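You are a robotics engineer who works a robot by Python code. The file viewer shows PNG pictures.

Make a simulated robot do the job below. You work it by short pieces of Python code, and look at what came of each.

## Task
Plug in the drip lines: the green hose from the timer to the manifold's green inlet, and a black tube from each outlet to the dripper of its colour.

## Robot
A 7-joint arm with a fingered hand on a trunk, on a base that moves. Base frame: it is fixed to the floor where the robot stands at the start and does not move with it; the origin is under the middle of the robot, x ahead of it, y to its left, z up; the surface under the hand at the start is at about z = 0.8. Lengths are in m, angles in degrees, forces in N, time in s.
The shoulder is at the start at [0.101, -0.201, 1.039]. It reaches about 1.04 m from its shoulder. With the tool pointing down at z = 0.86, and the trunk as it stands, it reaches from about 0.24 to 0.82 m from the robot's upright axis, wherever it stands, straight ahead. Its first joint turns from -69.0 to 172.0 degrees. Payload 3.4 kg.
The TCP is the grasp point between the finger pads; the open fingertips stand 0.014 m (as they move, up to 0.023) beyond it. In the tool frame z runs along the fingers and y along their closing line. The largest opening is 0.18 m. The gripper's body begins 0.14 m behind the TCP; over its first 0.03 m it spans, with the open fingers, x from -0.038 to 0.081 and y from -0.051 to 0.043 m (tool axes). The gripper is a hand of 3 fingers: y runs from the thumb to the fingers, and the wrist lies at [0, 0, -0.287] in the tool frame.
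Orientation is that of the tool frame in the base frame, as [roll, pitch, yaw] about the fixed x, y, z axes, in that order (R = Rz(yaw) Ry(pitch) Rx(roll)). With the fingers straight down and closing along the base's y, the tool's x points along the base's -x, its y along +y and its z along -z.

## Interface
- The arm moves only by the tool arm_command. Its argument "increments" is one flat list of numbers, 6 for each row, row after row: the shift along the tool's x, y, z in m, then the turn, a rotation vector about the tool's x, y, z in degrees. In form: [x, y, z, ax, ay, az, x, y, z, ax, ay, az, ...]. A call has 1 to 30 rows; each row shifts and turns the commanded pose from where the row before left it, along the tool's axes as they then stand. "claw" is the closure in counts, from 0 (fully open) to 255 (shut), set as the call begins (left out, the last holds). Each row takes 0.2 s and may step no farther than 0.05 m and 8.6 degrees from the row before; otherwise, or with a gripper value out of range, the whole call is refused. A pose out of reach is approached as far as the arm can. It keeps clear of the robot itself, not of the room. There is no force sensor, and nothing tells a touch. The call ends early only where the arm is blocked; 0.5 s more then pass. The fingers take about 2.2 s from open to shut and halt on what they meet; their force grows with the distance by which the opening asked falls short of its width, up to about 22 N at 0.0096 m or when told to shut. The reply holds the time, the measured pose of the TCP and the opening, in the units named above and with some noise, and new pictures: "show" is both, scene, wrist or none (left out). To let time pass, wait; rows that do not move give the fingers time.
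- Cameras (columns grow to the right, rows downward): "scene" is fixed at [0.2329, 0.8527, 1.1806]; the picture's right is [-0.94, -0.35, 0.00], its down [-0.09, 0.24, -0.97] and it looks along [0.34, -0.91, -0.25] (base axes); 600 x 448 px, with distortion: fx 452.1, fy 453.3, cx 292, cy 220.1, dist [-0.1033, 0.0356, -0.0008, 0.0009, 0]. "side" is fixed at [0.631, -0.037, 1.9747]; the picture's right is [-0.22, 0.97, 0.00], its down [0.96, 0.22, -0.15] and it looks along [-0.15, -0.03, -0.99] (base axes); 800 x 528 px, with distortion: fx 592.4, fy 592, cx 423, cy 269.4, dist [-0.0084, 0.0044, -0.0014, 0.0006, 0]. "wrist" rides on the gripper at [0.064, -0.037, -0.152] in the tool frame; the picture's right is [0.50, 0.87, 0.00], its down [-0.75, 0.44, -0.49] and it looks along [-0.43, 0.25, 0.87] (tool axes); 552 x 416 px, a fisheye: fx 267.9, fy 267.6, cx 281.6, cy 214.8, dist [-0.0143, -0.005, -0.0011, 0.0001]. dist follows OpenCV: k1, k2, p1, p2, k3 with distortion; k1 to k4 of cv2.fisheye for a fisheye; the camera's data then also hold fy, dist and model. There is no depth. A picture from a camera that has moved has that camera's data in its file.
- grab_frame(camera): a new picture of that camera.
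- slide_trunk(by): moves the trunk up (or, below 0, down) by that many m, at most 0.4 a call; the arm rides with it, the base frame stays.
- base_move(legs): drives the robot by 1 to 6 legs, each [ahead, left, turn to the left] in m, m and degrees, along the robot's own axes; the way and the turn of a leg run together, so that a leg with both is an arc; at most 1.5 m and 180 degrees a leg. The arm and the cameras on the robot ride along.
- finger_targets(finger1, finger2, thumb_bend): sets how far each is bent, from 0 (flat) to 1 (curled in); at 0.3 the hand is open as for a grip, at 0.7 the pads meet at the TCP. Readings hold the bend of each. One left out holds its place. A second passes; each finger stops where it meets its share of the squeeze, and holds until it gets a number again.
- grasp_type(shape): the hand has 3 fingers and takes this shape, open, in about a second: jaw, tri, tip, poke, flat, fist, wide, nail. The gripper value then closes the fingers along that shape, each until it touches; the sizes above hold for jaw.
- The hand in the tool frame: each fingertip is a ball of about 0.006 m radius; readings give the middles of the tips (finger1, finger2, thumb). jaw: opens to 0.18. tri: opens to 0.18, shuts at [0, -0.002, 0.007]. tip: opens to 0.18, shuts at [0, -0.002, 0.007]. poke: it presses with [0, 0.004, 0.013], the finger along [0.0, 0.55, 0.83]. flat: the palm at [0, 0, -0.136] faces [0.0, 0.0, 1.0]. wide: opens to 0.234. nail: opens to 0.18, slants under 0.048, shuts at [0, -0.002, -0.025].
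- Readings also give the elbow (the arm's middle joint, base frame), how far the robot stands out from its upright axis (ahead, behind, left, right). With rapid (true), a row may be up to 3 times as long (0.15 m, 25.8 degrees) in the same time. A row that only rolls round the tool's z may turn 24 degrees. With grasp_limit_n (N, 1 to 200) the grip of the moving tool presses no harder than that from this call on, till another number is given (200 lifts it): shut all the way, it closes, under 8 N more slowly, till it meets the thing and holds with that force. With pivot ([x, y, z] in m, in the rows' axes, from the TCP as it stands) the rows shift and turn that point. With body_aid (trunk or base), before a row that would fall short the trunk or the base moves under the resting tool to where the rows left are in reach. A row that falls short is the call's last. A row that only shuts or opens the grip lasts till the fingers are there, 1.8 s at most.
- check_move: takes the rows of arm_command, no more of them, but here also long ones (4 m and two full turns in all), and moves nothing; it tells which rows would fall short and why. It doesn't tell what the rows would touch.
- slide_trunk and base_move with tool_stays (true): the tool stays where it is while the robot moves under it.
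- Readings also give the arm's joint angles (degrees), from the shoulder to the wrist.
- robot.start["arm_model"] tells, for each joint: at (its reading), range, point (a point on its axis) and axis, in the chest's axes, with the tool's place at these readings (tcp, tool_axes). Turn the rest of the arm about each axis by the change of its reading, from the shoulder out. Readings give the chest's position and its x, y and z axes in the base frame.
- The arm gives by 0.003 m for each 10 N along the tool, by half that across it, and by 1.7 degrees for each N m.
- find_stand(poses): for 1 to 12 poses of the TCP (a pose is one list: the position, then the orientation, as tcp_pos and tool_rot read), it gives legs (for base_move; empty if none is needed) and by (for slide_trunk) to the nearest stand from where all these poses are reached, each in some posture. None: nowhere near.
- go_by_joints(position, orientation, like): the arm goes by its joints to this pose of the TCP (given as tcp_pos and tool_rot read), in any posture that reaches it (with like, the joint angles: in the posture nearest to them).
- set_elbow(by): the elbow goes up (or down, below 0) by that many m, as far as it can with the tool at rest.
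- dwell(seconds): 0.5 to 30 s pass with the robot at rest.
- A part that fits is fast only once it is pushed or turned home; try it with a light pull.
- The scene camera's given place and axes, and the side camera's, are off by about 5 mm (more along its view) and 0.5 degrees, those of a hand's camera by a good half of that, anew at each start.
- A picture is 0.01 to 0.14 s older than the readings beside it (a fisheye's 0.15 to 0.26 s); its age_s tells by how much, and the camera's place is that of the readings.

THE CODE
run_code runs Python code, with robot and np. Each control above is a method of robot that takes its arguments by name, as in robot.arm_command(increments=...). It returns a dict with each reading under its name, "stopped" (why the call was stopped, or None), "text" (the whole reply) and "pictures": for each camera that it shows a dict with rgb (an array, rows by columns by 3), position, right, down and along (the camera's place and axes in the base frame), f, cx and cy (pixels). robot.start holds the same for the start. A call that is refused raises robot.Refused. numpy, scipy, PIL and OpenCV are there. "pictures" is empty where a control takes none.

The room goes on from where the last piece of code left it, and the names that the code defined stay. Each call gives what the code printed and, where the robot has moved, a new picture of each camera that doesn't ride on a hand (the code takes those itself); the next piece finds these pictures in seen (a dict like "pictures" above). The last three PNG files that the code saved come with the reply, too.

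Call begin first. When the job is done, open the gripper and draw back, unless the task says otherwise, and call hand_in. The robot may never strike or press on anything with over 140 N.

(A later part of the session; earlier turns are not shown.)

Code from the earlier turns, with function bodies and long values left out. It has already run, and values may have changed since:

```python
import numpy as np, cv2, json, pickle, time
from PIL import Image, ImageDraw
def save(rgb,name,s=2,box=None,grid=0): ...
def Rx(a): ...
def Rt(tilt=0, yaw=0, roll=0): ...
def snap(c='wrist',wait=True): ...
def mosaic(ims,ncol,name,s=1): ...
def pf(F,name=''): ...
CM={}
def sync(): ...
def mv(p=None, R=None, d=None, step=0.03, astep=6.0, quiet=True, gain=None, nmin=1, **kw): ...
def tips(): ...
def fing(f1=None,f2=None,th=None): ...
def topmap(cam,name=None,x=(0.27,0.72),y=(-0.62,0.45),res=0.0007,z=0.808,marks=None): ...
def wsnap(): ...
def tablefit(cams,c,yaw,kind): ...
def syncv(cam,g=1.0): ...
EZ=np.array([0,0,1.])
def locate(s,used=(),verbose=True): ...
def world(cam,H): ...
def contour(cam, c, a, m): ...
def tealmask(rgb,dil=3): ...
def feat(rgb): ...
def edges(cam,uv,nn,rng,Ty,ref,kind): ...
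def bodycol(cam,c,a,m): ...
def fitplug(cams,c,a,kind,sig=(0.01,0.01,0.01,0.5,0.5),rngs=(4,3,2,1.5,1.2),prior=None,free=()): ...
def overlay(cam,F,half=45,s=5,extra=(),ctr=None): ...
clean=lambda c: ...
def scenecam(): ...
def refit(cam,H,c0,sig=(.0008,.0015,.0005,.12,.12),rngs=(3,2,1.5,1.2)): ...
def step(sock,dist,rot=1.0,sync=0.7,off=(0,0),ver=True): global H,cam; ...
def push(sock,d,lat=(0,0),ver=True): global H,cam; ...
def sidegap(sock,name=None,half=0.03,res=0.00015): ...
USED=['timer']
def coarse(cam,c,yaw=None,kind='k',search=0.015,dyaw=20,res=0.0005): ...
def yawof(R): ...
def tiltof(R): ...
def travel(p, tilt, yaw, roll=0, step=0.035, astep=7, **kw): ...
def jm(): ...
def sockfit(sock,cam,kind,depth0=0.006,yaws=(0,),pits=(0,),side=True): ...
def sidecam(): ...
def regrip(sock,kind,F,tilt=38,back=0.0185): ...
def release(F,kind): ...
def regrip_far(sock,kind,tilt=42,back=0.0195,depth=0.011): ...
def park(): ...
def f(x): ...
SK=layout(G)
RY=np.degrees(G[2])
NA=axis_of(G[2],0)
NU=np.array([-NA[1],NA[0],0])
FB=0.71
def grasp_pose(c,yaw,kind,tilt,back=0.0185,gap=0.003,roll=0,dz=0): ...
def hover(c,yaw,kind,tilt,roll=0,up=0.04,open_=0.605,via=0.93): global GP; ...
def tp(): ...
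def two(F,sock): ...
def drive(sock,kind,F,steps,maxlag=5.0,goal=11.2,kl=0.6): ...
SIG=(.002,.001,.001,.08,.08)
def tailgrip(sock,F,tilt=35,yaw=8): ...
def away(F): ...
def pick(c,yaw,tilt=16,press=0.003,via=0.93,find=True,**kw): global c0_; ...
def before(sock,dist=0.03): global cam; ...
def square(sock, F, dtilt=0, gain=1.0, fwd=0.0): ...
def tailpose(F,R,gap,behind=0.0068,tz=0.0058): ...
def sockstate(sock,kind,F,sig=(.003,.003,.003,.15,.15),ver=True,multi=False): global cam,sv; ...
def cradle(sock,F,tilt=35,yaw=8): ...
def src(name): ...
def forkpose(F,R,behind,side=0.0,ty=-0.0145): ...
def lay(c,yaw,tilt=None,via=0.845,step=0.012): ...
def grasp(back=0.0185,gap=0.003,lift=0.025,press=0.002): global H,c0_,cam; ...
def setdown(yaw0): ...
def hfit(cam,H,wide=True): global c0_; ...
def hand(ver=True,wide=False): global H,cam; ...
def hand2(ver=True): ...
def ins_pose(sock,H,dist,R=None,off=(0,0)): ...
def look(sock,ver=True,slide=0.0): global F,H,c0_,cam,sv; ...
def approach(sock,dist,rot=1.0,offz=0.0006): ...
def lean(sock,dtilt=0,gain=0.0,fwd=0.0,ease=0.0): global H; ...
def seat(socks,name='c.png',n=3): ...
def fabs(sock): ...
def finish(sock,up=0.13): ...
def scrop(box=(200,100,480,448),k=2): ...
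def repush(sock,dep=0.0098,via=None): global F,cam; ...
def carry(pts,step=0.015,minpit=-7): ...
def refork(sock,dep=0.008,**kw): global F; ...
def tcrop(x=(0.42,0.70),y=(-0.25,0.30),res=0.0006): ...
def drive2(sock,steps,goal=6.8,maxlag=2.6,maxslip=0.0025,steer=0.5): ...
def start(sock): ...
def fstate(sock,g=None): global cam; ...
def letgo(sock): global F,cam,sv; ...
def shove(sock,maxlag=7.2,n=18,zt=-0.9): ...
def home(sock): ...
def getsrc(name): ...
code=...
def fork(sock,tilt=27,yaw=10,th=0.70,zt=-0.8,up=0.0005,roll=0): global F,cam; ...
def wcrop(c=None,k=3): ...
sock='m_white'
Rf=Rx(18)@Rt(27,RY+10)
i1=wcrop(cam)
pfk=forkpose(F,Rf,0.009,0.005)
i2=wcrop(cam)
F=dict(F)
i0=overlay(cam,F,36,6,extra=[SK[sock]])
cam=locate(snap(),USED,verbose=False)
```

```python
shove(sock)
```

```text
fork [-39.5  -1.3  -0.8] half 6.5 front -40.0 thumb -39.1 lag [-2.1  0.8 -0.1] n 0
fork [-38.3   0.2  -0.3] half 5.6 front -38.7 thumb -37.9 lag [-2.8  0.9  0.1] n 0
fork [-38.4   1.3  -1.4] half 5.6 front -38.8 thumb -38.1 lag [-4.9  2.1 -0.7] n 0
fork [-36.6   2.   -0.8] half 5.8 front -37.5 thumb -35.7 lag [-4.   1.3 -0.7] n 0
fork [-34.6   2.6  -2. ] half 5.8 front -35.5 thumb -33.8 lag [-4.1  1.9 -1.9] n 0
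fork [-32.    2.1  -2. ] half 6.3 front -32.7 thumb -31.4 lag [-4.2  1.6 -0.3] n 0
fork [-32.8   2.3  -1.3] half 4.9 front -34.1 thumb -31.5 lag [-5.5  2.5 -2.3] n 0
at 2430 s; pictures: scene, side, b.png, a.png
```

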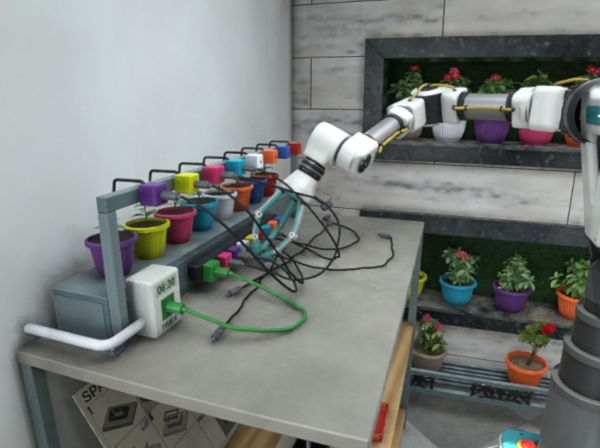

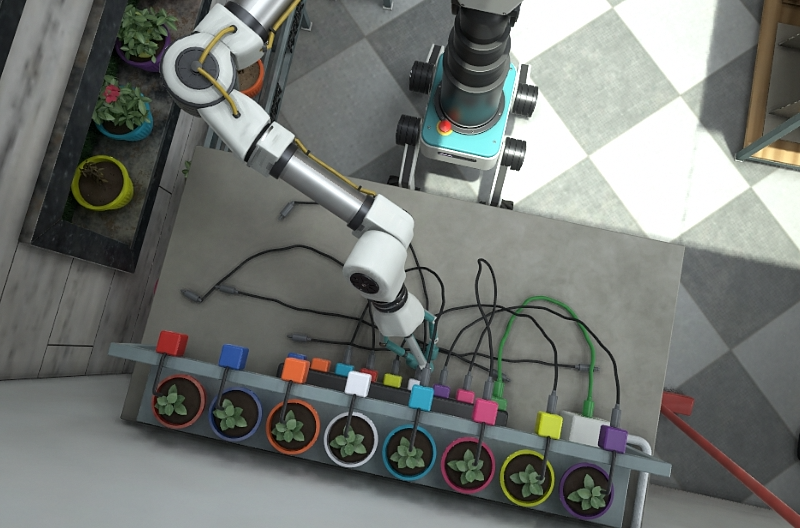

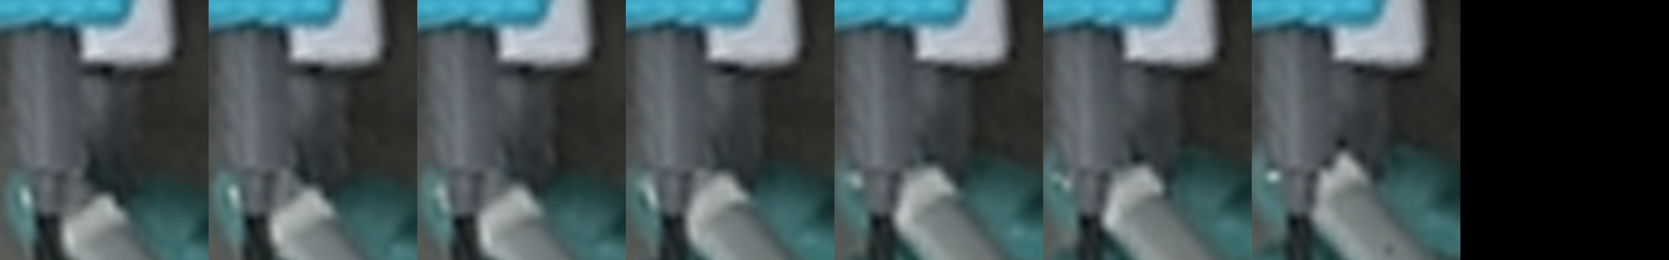

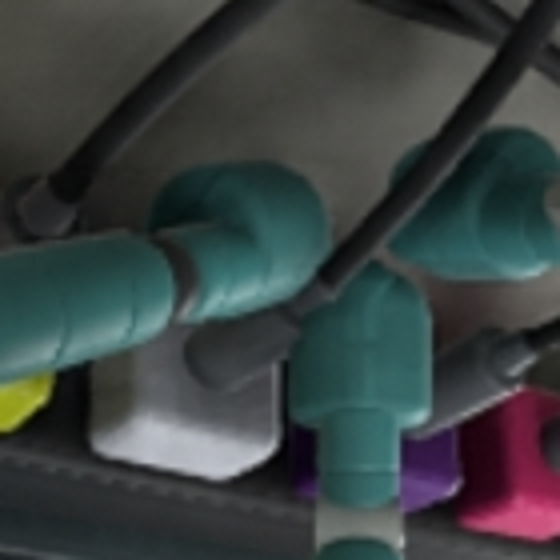

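```python
lag=(locate(snap(),USED,verbose=False)['tp2']-CM['p'])
mv(d=lag*[1,0.7,0.7]-NA*0.002,nmin=4,gain=0); fing(th=0.62); mv(d=CM['R']@[0,0.005,0],nmin=3,gain=0)
mv(d=CM['R']@[0,0,-0.025],step=0.006,gain=0); mv(d=[-0.02,-0.03,0.025],step=0.01,gain=0)
mv([0.56,-0.15,0.96],step=0.015); travel([0.48,-0.28,1.03],10,0); travel([0.40,-0.40,1.0],7,-24)
seat(['m_white','m_purple','d_cyan','m_yellow','m_red','m_cyan'],'c.png',3); topmap(sidecam(),'b.png')
```

```text
m_white tail end 35.5 (contrast 42)
m_purple tail end 35.7 (contrast 44)
d_cyan tail end 36.0 (contrast 67)
m_yellow tail end 35.7 (contrast 62)
m_red tail end 35.5 (contrast 67)
m_cyan tail end 35.8 (contrast 81)
at 2445 s; pictures: scene, side, c.png, b.png
```

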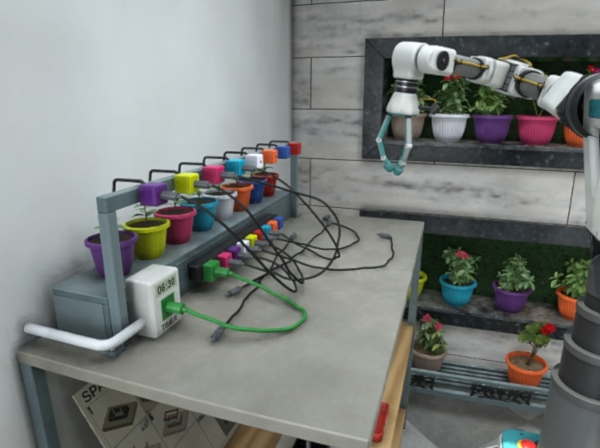

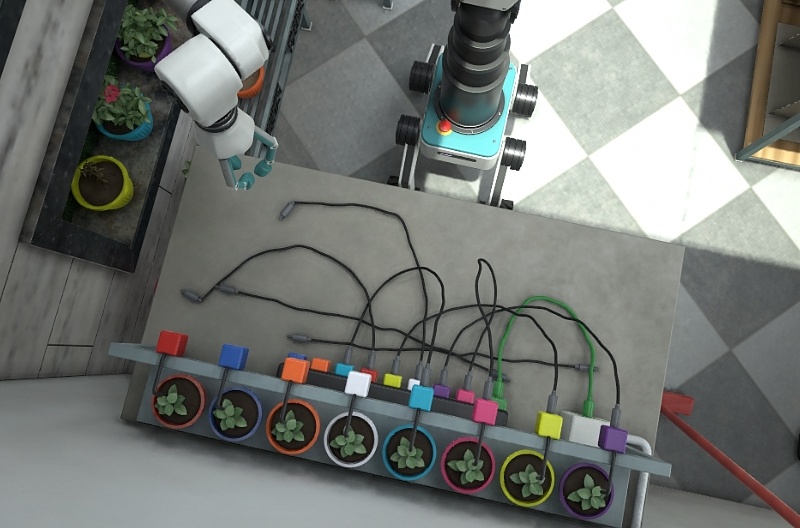

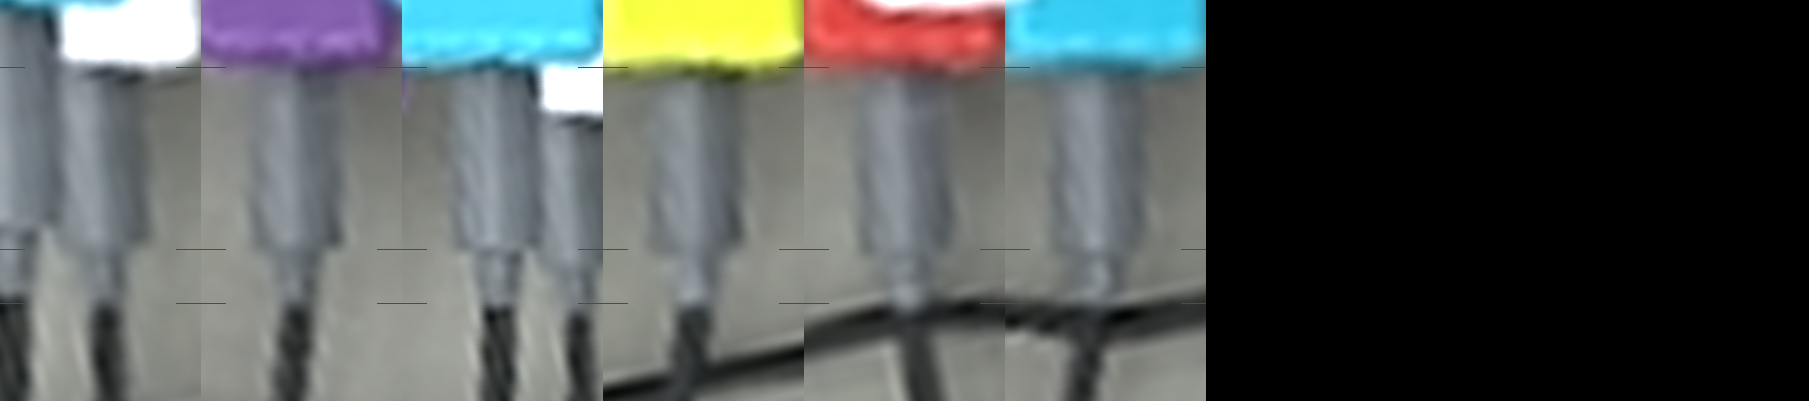

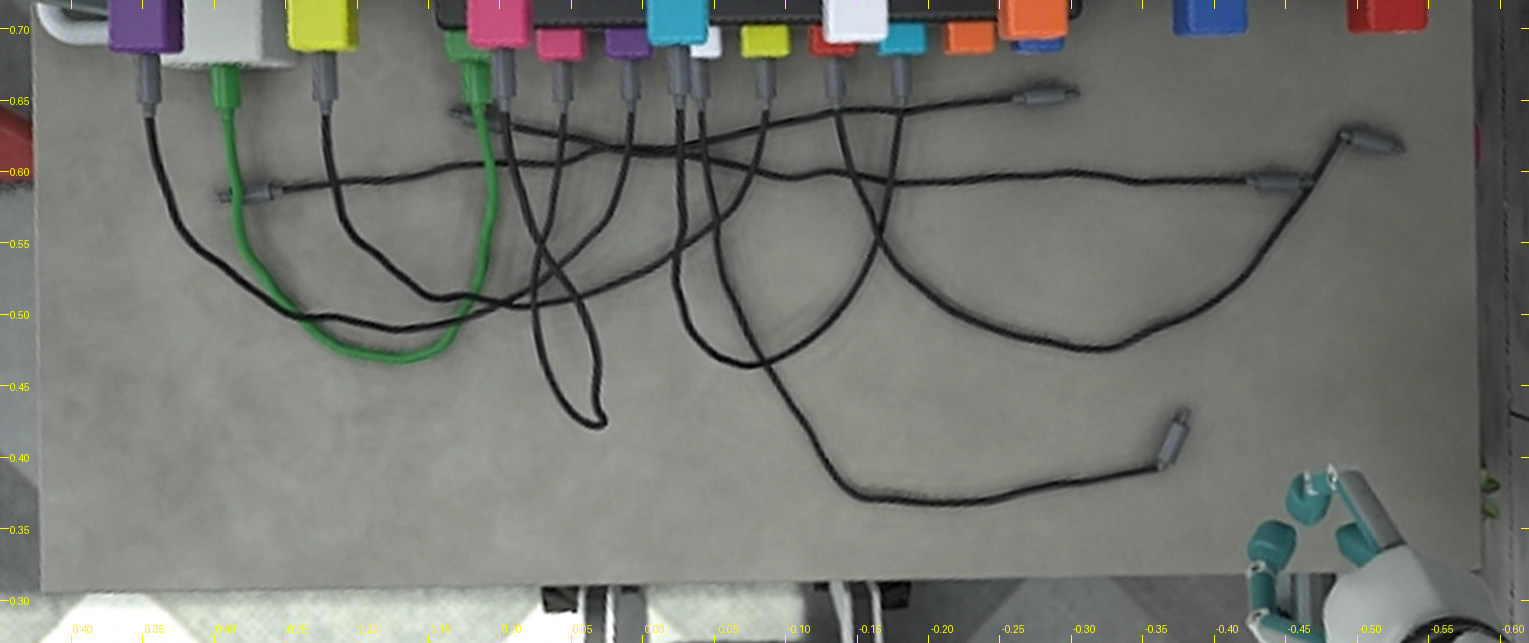

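```python
pick([0.412,-0.372],-24,tilt=7,roll=-8,press=0.003,via=0.90,find=True)
```

```text
side 0.082 [ 0.41   -0.3715  0.8055] -24.0
hover c [ 0.4096 -0.3717  0.8055] yaw -20.1 pit 0.3 sd [0.13 0.09 0.2 ] [0.4 0.5] inl 24
score 0.075 shift [-0.4 -0.2  0. ] J (array([ 115. ,   58.9, -119.1,  130.7,   83. ,  -83.4,    4.1]), np.float64(13.300000000000011)) elbow [0.1775, -0.5879, 1.2283]
Traceback (most recent call last):
  File "code215", line 1, in <module>
    pick([0.412,-0.372],-24,tilt=7,roll=-8,press=0.003,via=0.90,find=True)
    ~~~~^^^^^^^^^^^^^^^^^^^^^^^^^^^^^^^^^^^^^^^^^^^^^^^^^^^^^^^^^^^^^^^^^^
  File "code69", line 5, in pick
    assert F_['inl']>28,'poor fit'
           ^^^^^^^^^^^^
AssertionError: poor fit
at 2450 s; pictures: scene, side
```

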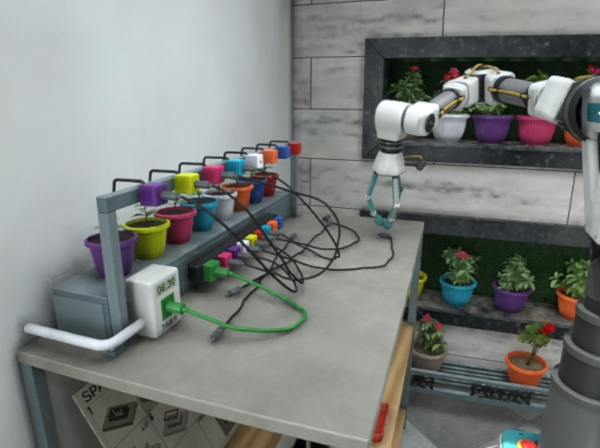

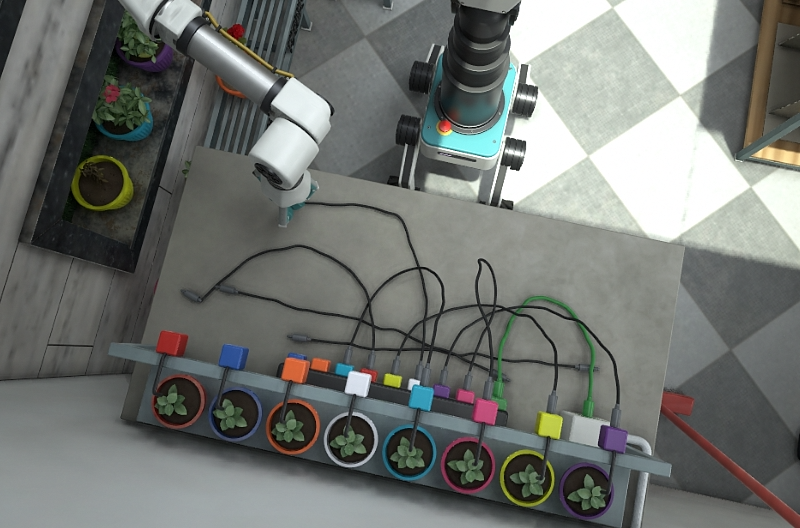

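```python
cam=clean(wsnap())
def bestfit(cam,c,yaw):
    out=[]
    for dy in (-5,0,5):
        for d in ((0,0),(0.002,0),(-0.002,0),(0,0.0015),(0,-0.0015)):
            a=np.radians(yaw); cc=np.array(c[:2])+d[0]*np.array([np.cos(a),np.sin(a)])+d[1]*np.array([-np.sin(a),np.cos(a)])
            out.append(tablefit([cam],cc,yaw+dy,'k'))
    return max(out,key=lambda f:f['inl'])
F_=bestfit(cam,[0.41,-0.3717],-24); pf(F_,'best')
mosaic([overlay(cam,GP['F'],36,6),overlay(cam,F_,36,6)],2,'a.png',1.3)
```

```text
best c [ 0.409  -0.3722  0.8055] yaw -24.6 pit 0.2 sd [0.14 0.09 0.2 ] [0.4 0.5] inl 27
at 2450 s; pictures: scene, side, a.png
```

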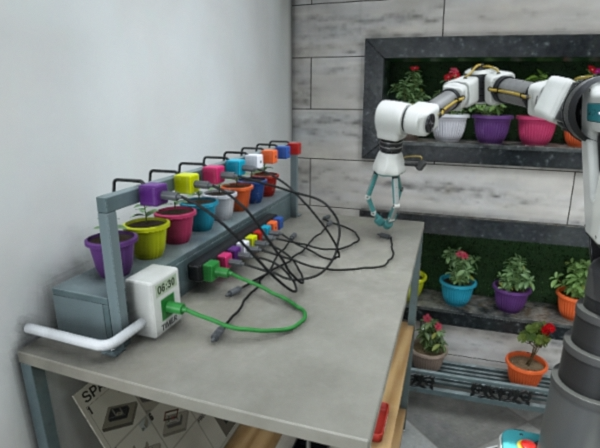

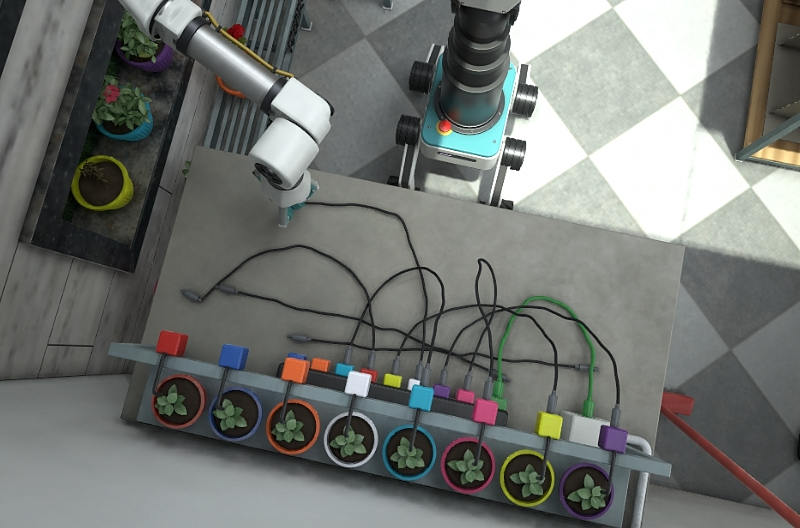

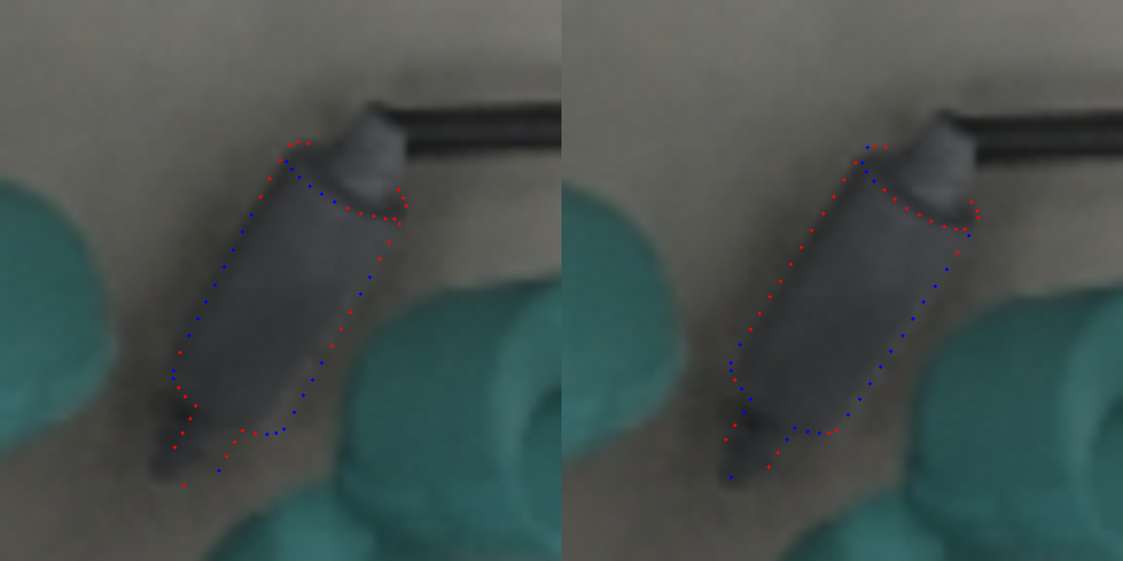

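```python
GP['F']=F_; GP['cam']=cam
ims=grasp(back=0.0178,press=0.003)
mosaic(ims,3,'a.png'); print(tips())
```

```text
down lag [ 0.8  0.2 -0.2]
in tool [ -3.9 -11.3  13.3] [-0.994  0.011  0.106] inl 23 tips [6.6, 2.8, 6.7, -3.9, 0.5, 5.6, -0.2, -28.5, 7.7]
press lag [ 0.8 -0.   1. ] [2.8, 0.8, 6.1, -6.1, 0.9, 6.7, -0.2, -28.5, 7.7]
closed lag [0.7 0.3 1. ] [2.6, 2.0, 5.7, -5.7, 3.5, 6.9, 0.0, -19.4, 10.4]
closed c [-0.0054 -0.0072  0.0112] yaw 180.9 pit 4.3 sd [0.43 0.19 0.87] [0.5 0.7] inl 21
lag [0.7 0.3 1. ] tips [2.6, 2.0, 5.7, -5.7, 3.5, 6.9, 0.0, -19.4, 10.4]
H [-5.4 -7.6 11.4] 181.4 5.1 inl 19 [2.6, 2.0, 5.7, -5.7, 3.5, 6.9, 0.0, -19.4, 10.4] Jm 13
[[ 0.0026  0.002   0.0057]
 [-0.0057  0.0035  0.0069]
 [ 0.     -0.0194  0.0104]]
at 2465 s; pictures: scene, side, a.png
```

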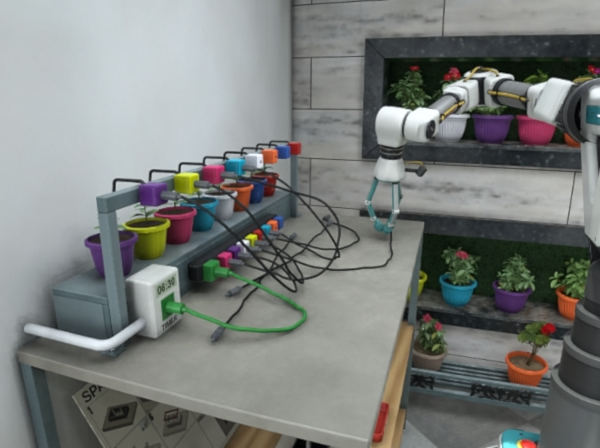

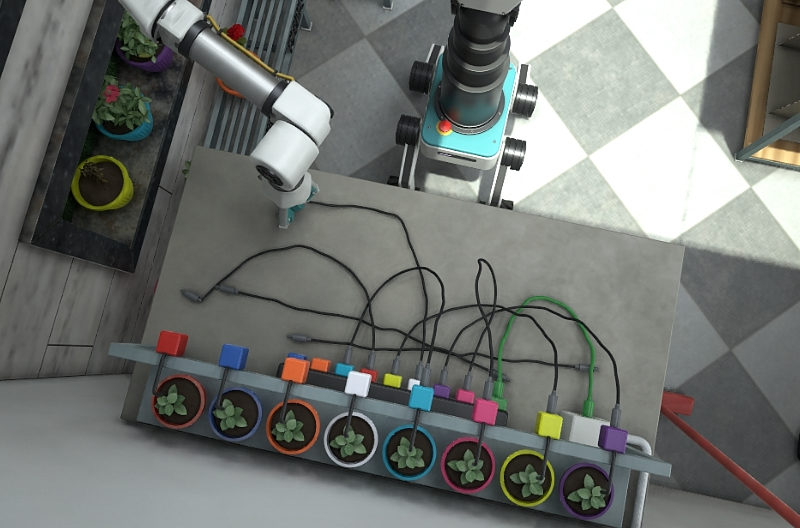

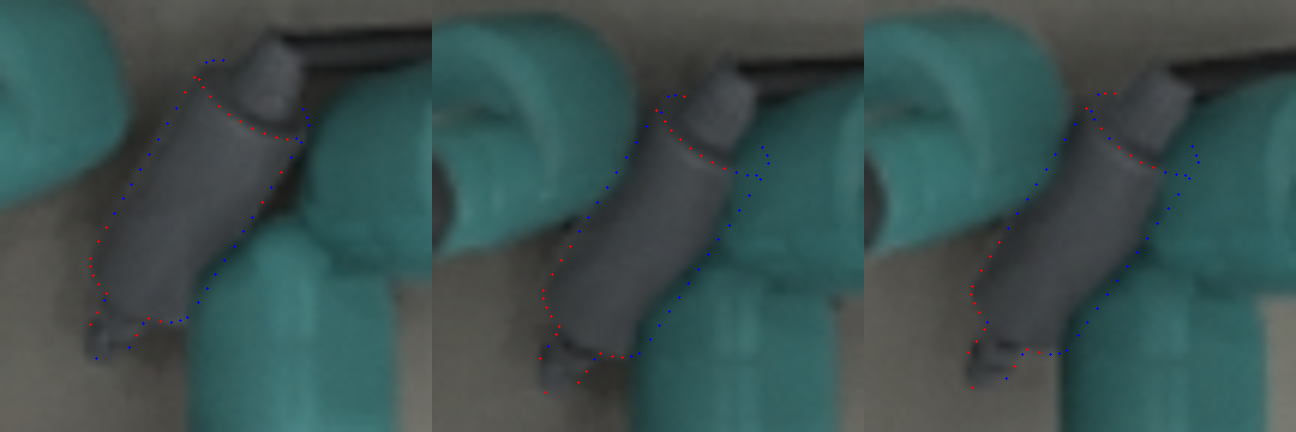

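```python
carry([([0.425,-0.335,0.91],8,-38),([0.46,-0.27,1.0],8,-30),([0.52,-0.19,1.06],7,-14),([0.59,-0.124,1.06],5,0)],step=0.012)
save(scrop((170,100,420,330),3),'b.png',1)
```

```text
H [-5.6 -8.2 11.7] 179.9 5.1 inl 22 [2.6, 2.0, 5.7, -5.7, 3.5, 6.9, 0.0, -19.4, 10.4] Jm 13
H [-5.6 -8.1 11.8] 180.1 5.1 inl 24 [2.6, 2.0, 5.7, -5.7, 3.5, 6.9, 0.0, -19.4, 10.4] Jm 22
H [-5.5 -7.8 11.9] 180.5 5.5 inl 19 [2.6, 2.0, 5.7, -6.8, 2.8, 6.5, 0.0, -19.4, 10.4] Jm 26
H [-5.3 -7.9 11.7] 182.9 7.1 inl 21 [2.6, 2.0, 5.7, -6.8, 2.8, 6.5, 0.0, -19.4, 10.4] Jm 25
at 2481 s; pictures: scene, side, a.png, b.png
```

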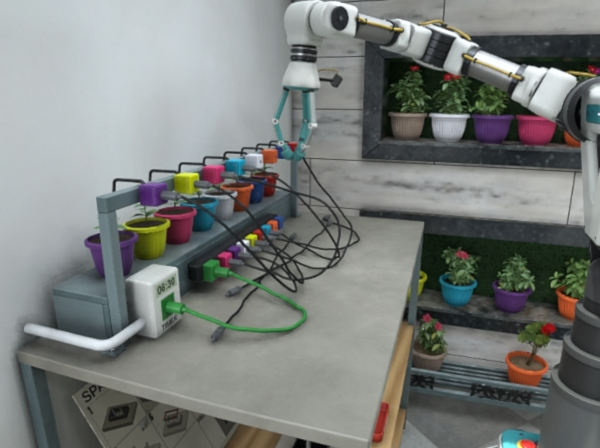

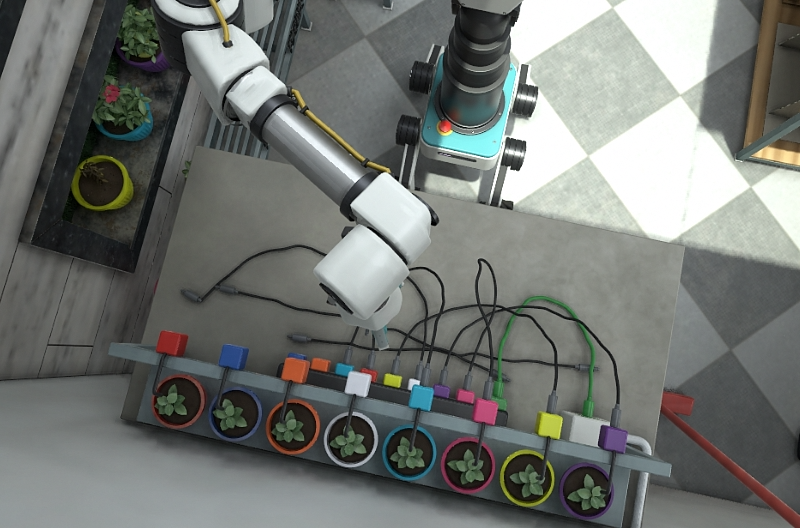

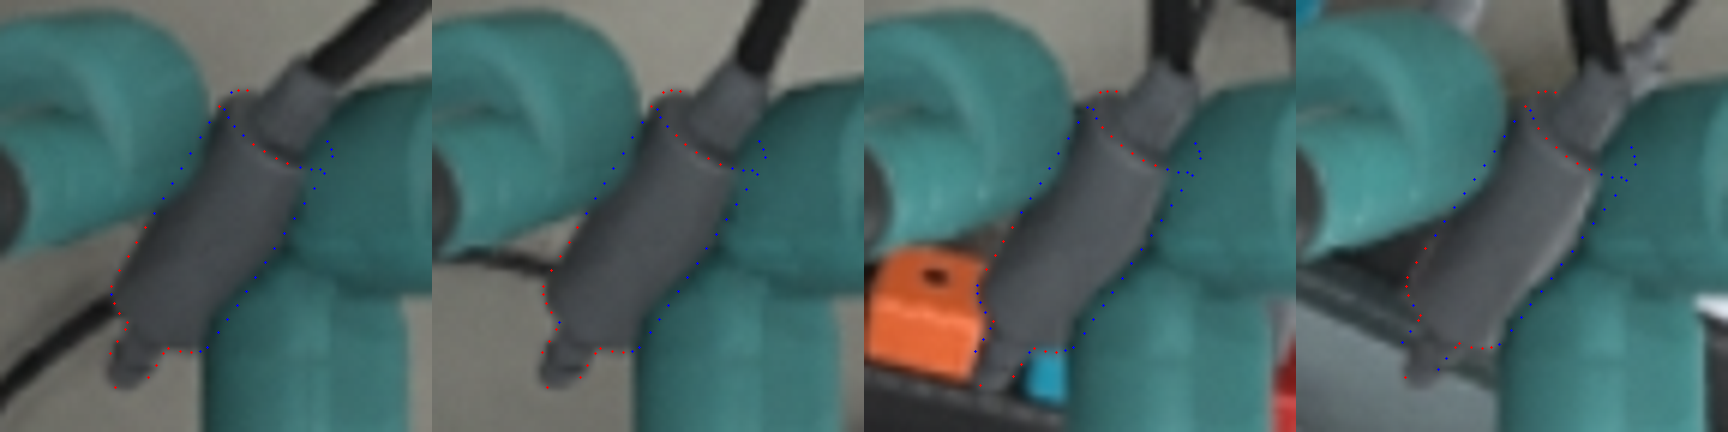

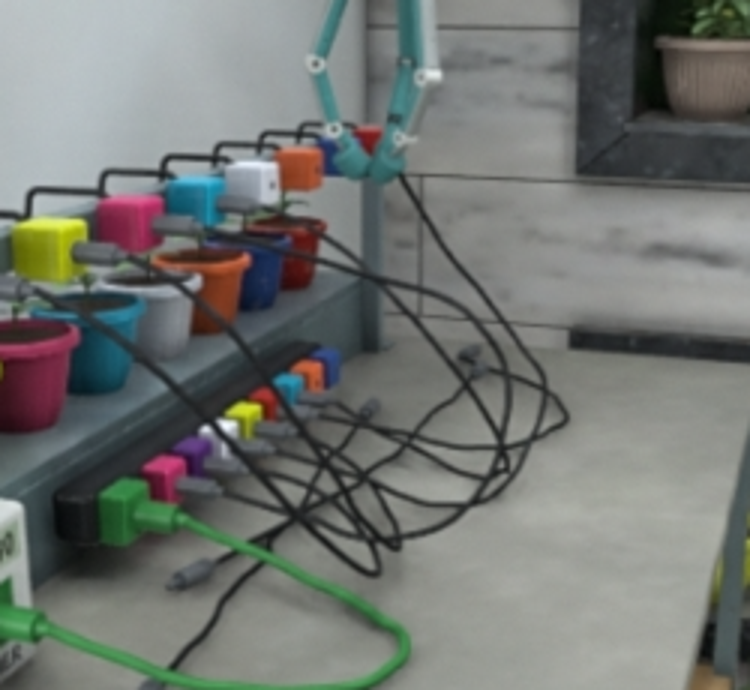

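```python
MINT=3
before('d_white'); start('d_white')
```

```text
H [-5.4 -8.  11.9] 182.5 6.3 inl 20 [2.6, 2.0, 5.7, -6.8, 2.8, 6.5, 0.0, -19.4, 10.4] Jm 25
H [-5.6 -7.6 11.8] 181.4 5.7 inl 19 [2.6, 2.0, 5.7, -6.8, 2.8, 6.5, 0.0, -19.4, 10.4] Jm 26
before (array([-28.4955,   0.9069,   1.4339]), array([1.0511, 0.7809])) 3
H [-5.8 -7.6 11.9] 182.5 4.8 inl 22 tip [-11.9  -0.4   0.1] ang [-1.1  0.8] lag [-0.1  0.1 -0.7] n 2 tilt 6
H [-5.7 -7.7 11.9] 182.0 5.1 inl 21 tip [-5.8  0.2  0.2] ang [-0.1  0. ] lag [-0.7  0.1 -0.2] n 2 tilt 5
H [-5.7 -7.7 11.7] 182.0 4.8 inl 18 tip [-3.1  0.3  1.4] ang [-0.1  0.4] lag [-0.1  0.3  0.5] n 2 tilt 5
corr [ 1.1 -0.2 -0.7]
H [-5.6 -7.7 12. ] 181.7 6.0 inl 20 tip [ 0.6 -0.2 -0.8] ang [ 0.1 -0.8] lag [-0.3 -0.2 -0.5] n 2 tilt 5
H [-5.3 -7.8 11.9] 182.4 6.2 inl 20 tip [ 2.4 -0.6 -1.1] ang [-0.5 -1. ] lag [-0.3 -0.2 -0.8] n 2 tilt 5
H [-5.2 -7.9 11.8] 182.5 4.5 inl 21 tip [ 3.3 -0.3 -0.1] ang [-0.7  0.5] lag [-1.2  0.2 -0.1] n 2 tilt 5
H [-5.  -8.  11.8] 182.6 4.3 inl 19 tip [ 4.3 -0.2 -0.5] ang [-0.8  0.7] lag [-2.   0.4 -0.5] n 2 tilt 5
H [-4.8 -8.  11.7] 182.1 3.7 inl 20 tip [ 6.3 -0.4 -0.5] ang [-0.3  1.3] lag [-1.3 -0.  -0.8] n 2 tilt 5
H [-4.4 -8.3 11.8] 180.2 3.7 inl 19 tip [ 6.2 -0.  -0.2] ang [1.6 1.2] lag [-2.4 -0.3 -0.2] n 2 tilt 5
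H [-4.4 -8.2 11.9] 180.5 3.0 inl 20 tip [ 7.3 -0.1 -0.1] ang [1.2 1.7] lag [-2.9 -0.2 -0.1] n 2 tilt 5
at 2499 s; pictures: scene, side, a.png
```

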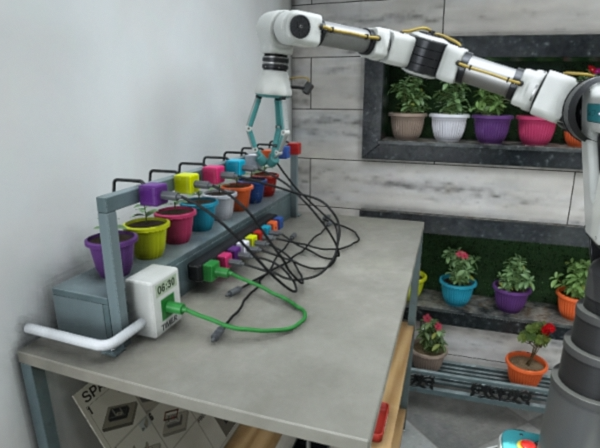

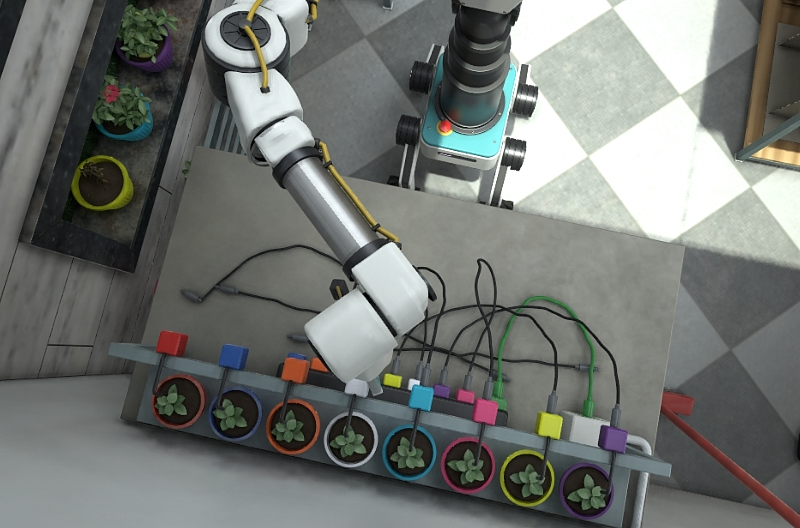

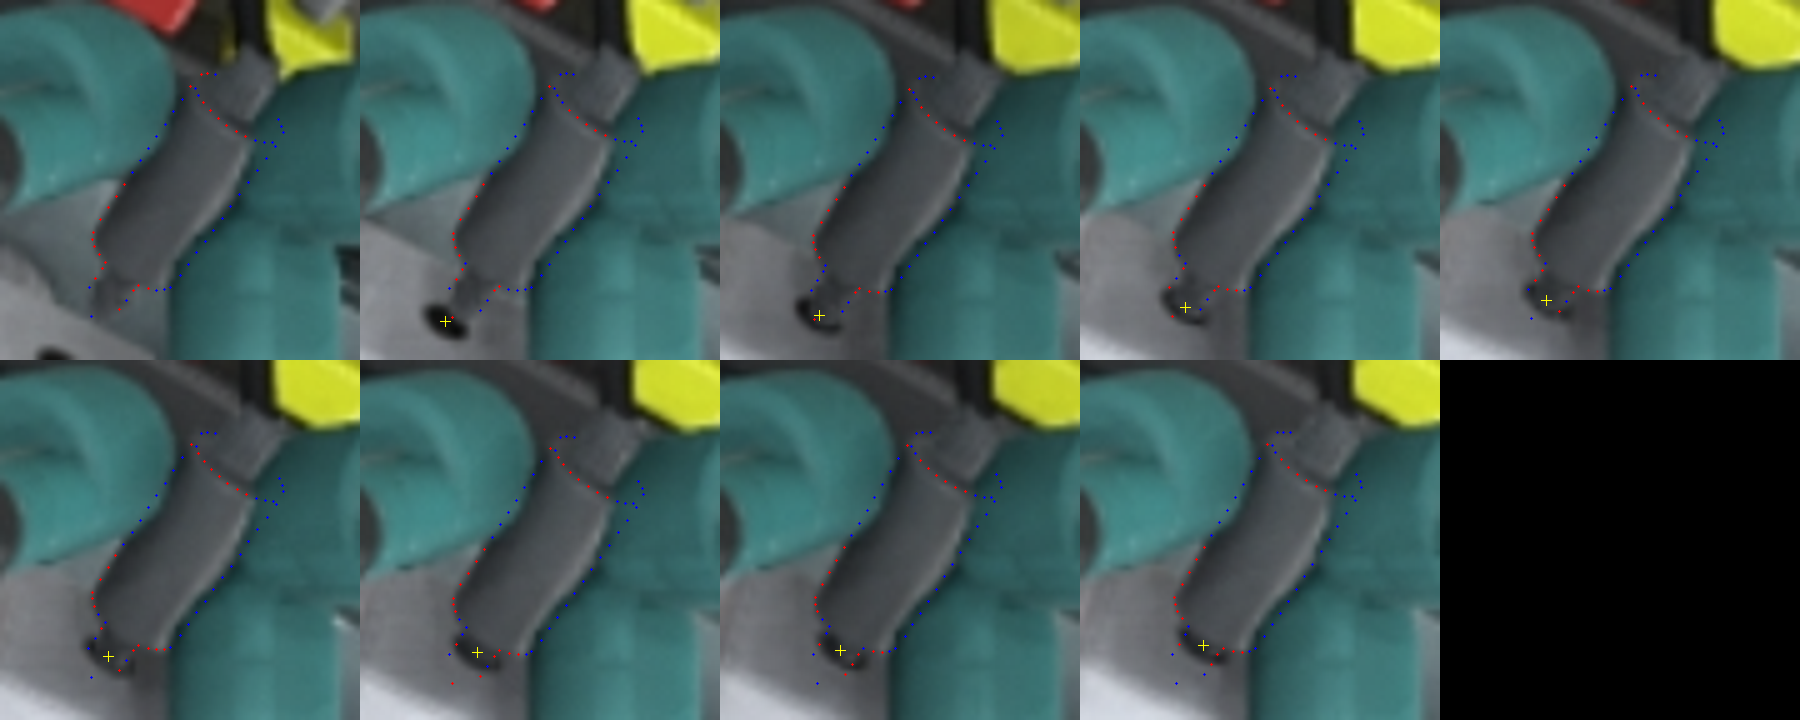

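```python
home('d_white')
```

```text
tip [6.9 0.5 0.5] ang [2.5 3.4] inl 34 lag [-0.8 -0.5 -0.3] n 3 fing [[-38, 17, -5], [-24, 14, 1], [-21, -15, -1]]
fork middle [-42.4   3.2  -2.6] half 6.4 lag [ 0.3  0.4 -0.5]
fork middle [-42.3   1.1  -1.4] half 6.4 lag [-0.7  0.3 -0.6]
fork [-41.7  -0.2  -1. ] half 6.4 front -41.8 thumb -41.6 lag [-1.  -0.2 -0.5] n 4
fork [-41.3  -2.6   0.1] half 6.8 front -42.1 thumb -40.5 lag [-2.3  0.7  0.3] n 4
fork [-40.1  -1.7  -0.9] half 6.8 front -40.9 thumb -39.3 lag [-3.2  1.  -0.3] n 4
fork [-38.3   2.4  -1.4] half 6.3 front -38.9 thumb -37.7 lag [-2.9  0.8 -1. ] n 3
fork [-37.2   1.8  -1.2] half 6.3 front -37.7 thumb -36.6 lag [-3.7  0.8 -0.8] n 3
fork [-36.6   1.9  -1.1] half 6.7 front -37.4 thumb -35.8 lag [-4.9  1.1 -0.8] n 3
fork [-33.2  -1.2  -2.9] half 6.3 front -34.9 thumb -31.4 lag [-4.3  1.3 -0.2] n 3
fork [-33.1  -0.8  -2.2] half 6.1 front -34.6 thumb -31.6 lag [-6.   1.  -0.6] n 3
at 2526 s; pictures: scene, side, c.png, b.png, a.png
```

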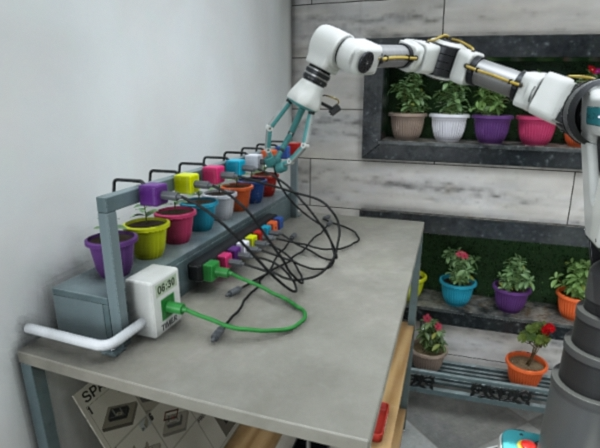

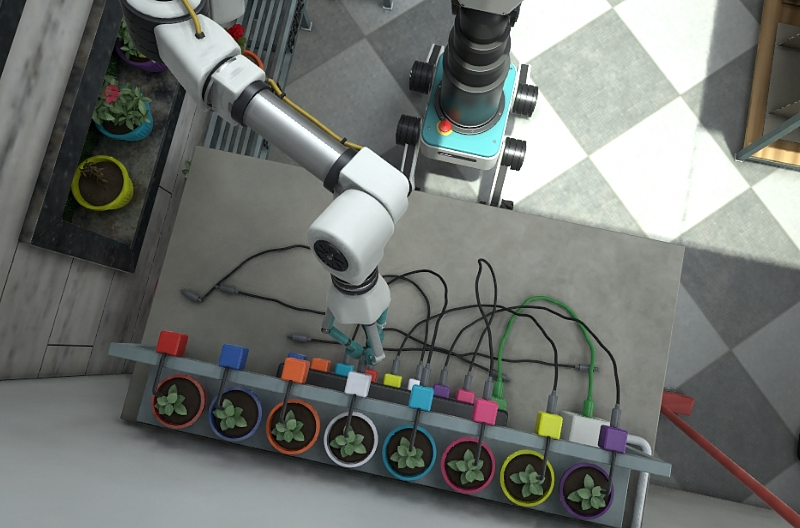

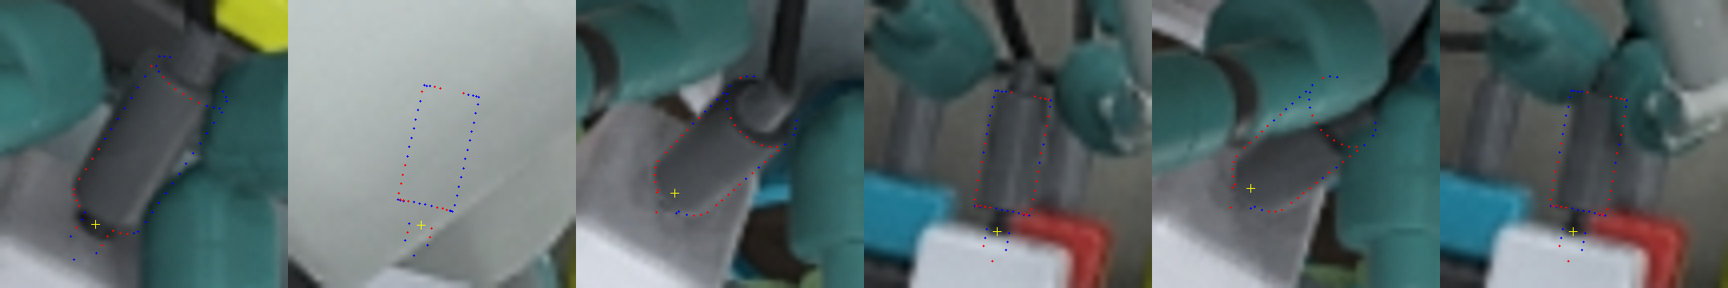

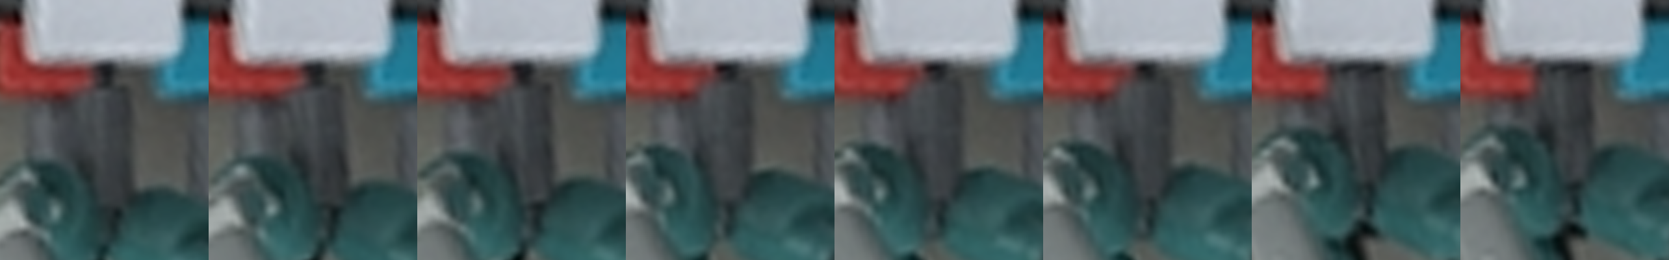

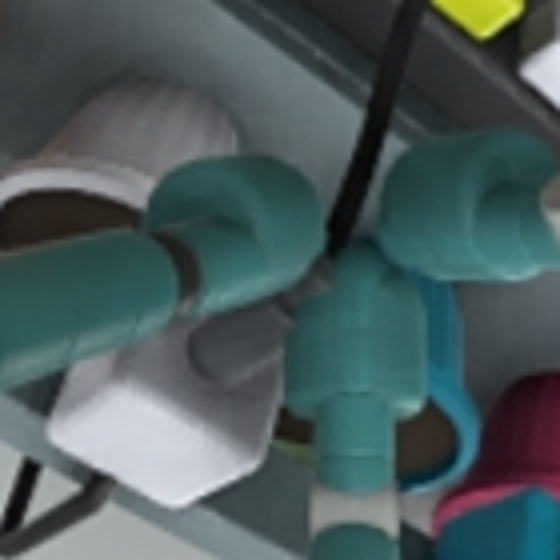

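```python
finish('d_white')
travel([0.54,-0.22,1.11],15,0); travel([0.40,-0.42,1.05],7,0)
seat(['d_white','m_white','d_cyan','m_red','m_cyan'],'c.png',3); topmap(sidecam(),'b.png')
```

```text
d_white tail end 36.0 (contrast 47)
d_white tail end 35.4 (contrast 75)
m_white tail end 35.8 (contrast 54)
d_cyan tail end 35.8 (contrast 70)
m_red tail end 35.5 (contrast 68)
m_cyan tail end 35.8 (contrast 77)
at 2537 s; pictures: scene, side, c.png, b.png
```

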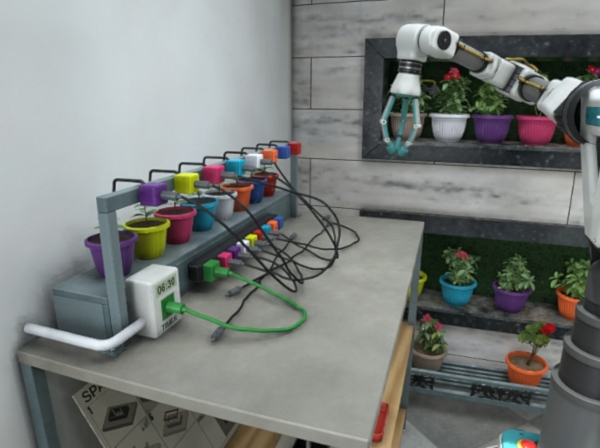

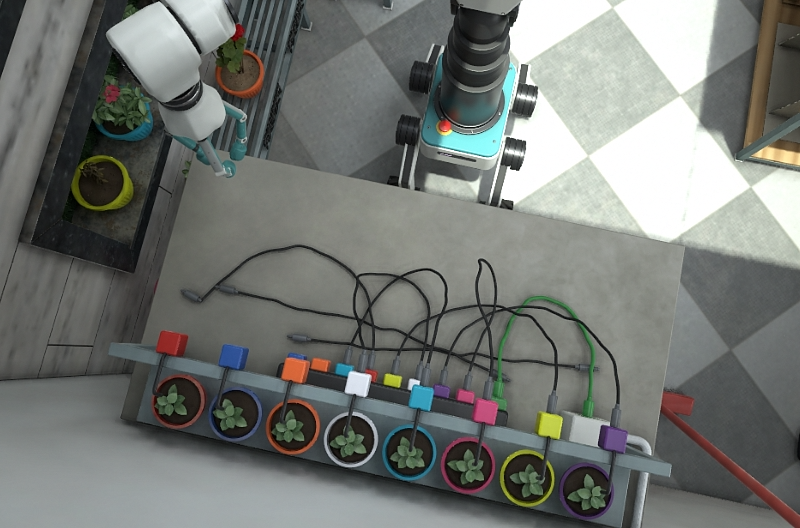

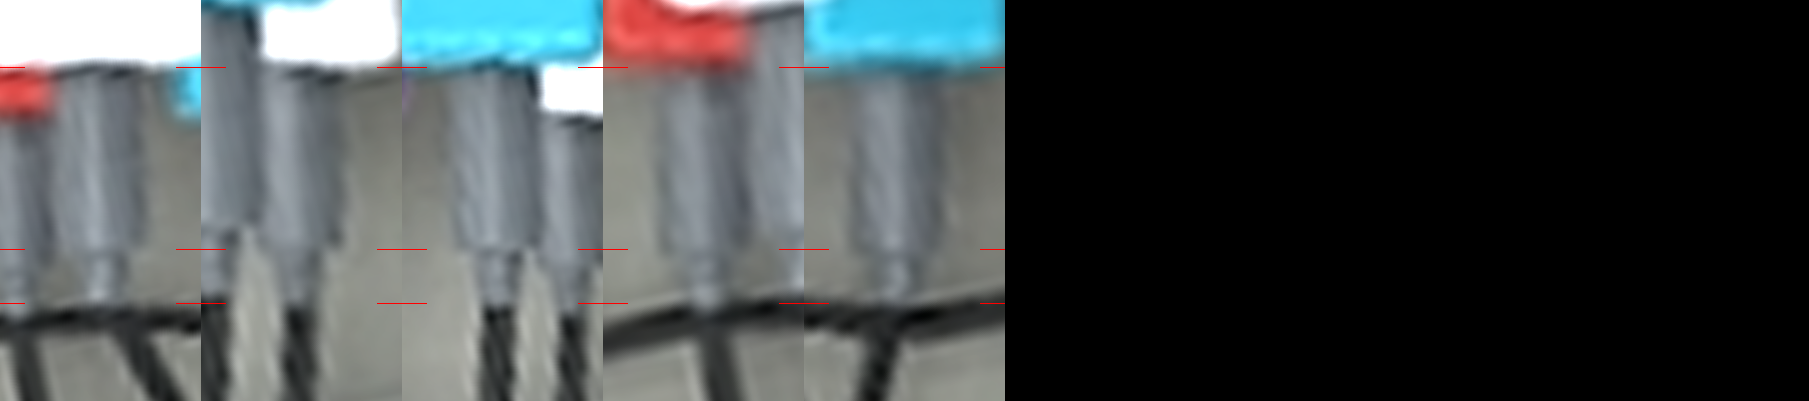

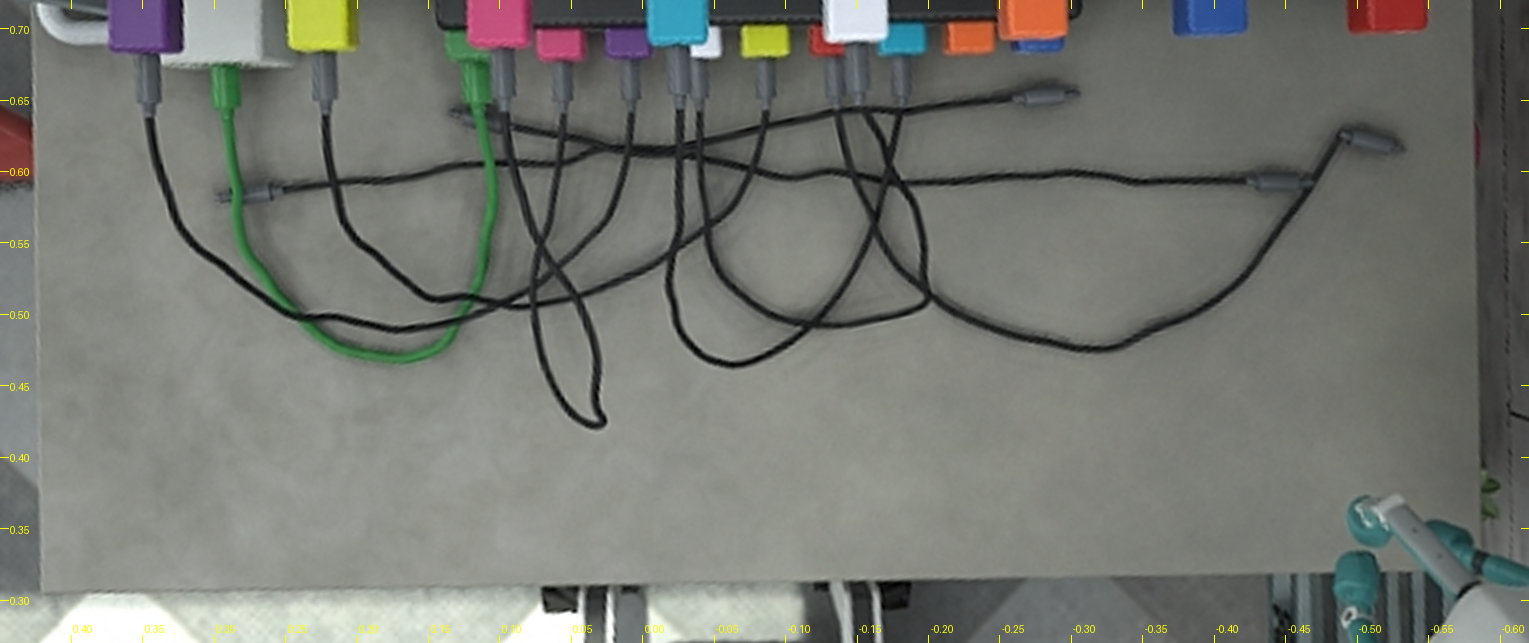

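```python
travel([0.52,-0.45,0.98],7,-94)
cam,F_=hover([0.5915,-0.444],-95,'k',7,roll=-8,via=0.92)
F_=bestfit(cam,F_['c'],F_['yaw']); pf(F_,'best')
mosaic([overlay(cam,GP['F'],36,6),overlay(cam,F_,36,6)],2,'a.png',1.3); save(cam['rgb'],'b.png',1.5)
```

```text
hover c [ 0.5916 -0.4451  0.8055] yaw -92.2 pit 0.3 sd [0.07 0.15 0.2 ] [0.4 0.5] inl 28
score 0.055 shift [ 0.1 -1.1  0. ] J (array([ 105.2,   36.5, -112.5,   66.8,  102. ,  -88.2,   31.8]), np.float64(26.799999999999997)) elbow [0.2905, -0.4742, 1.2082]
best c [ 0.5923 -0.445   0.8055] yaw -89.4 pit -0.0 sd [0.07 0.15 0.2 ] [0.4 0.5] inl 33
at 2547 s; pictures: scene, side, a.png, b.png
```

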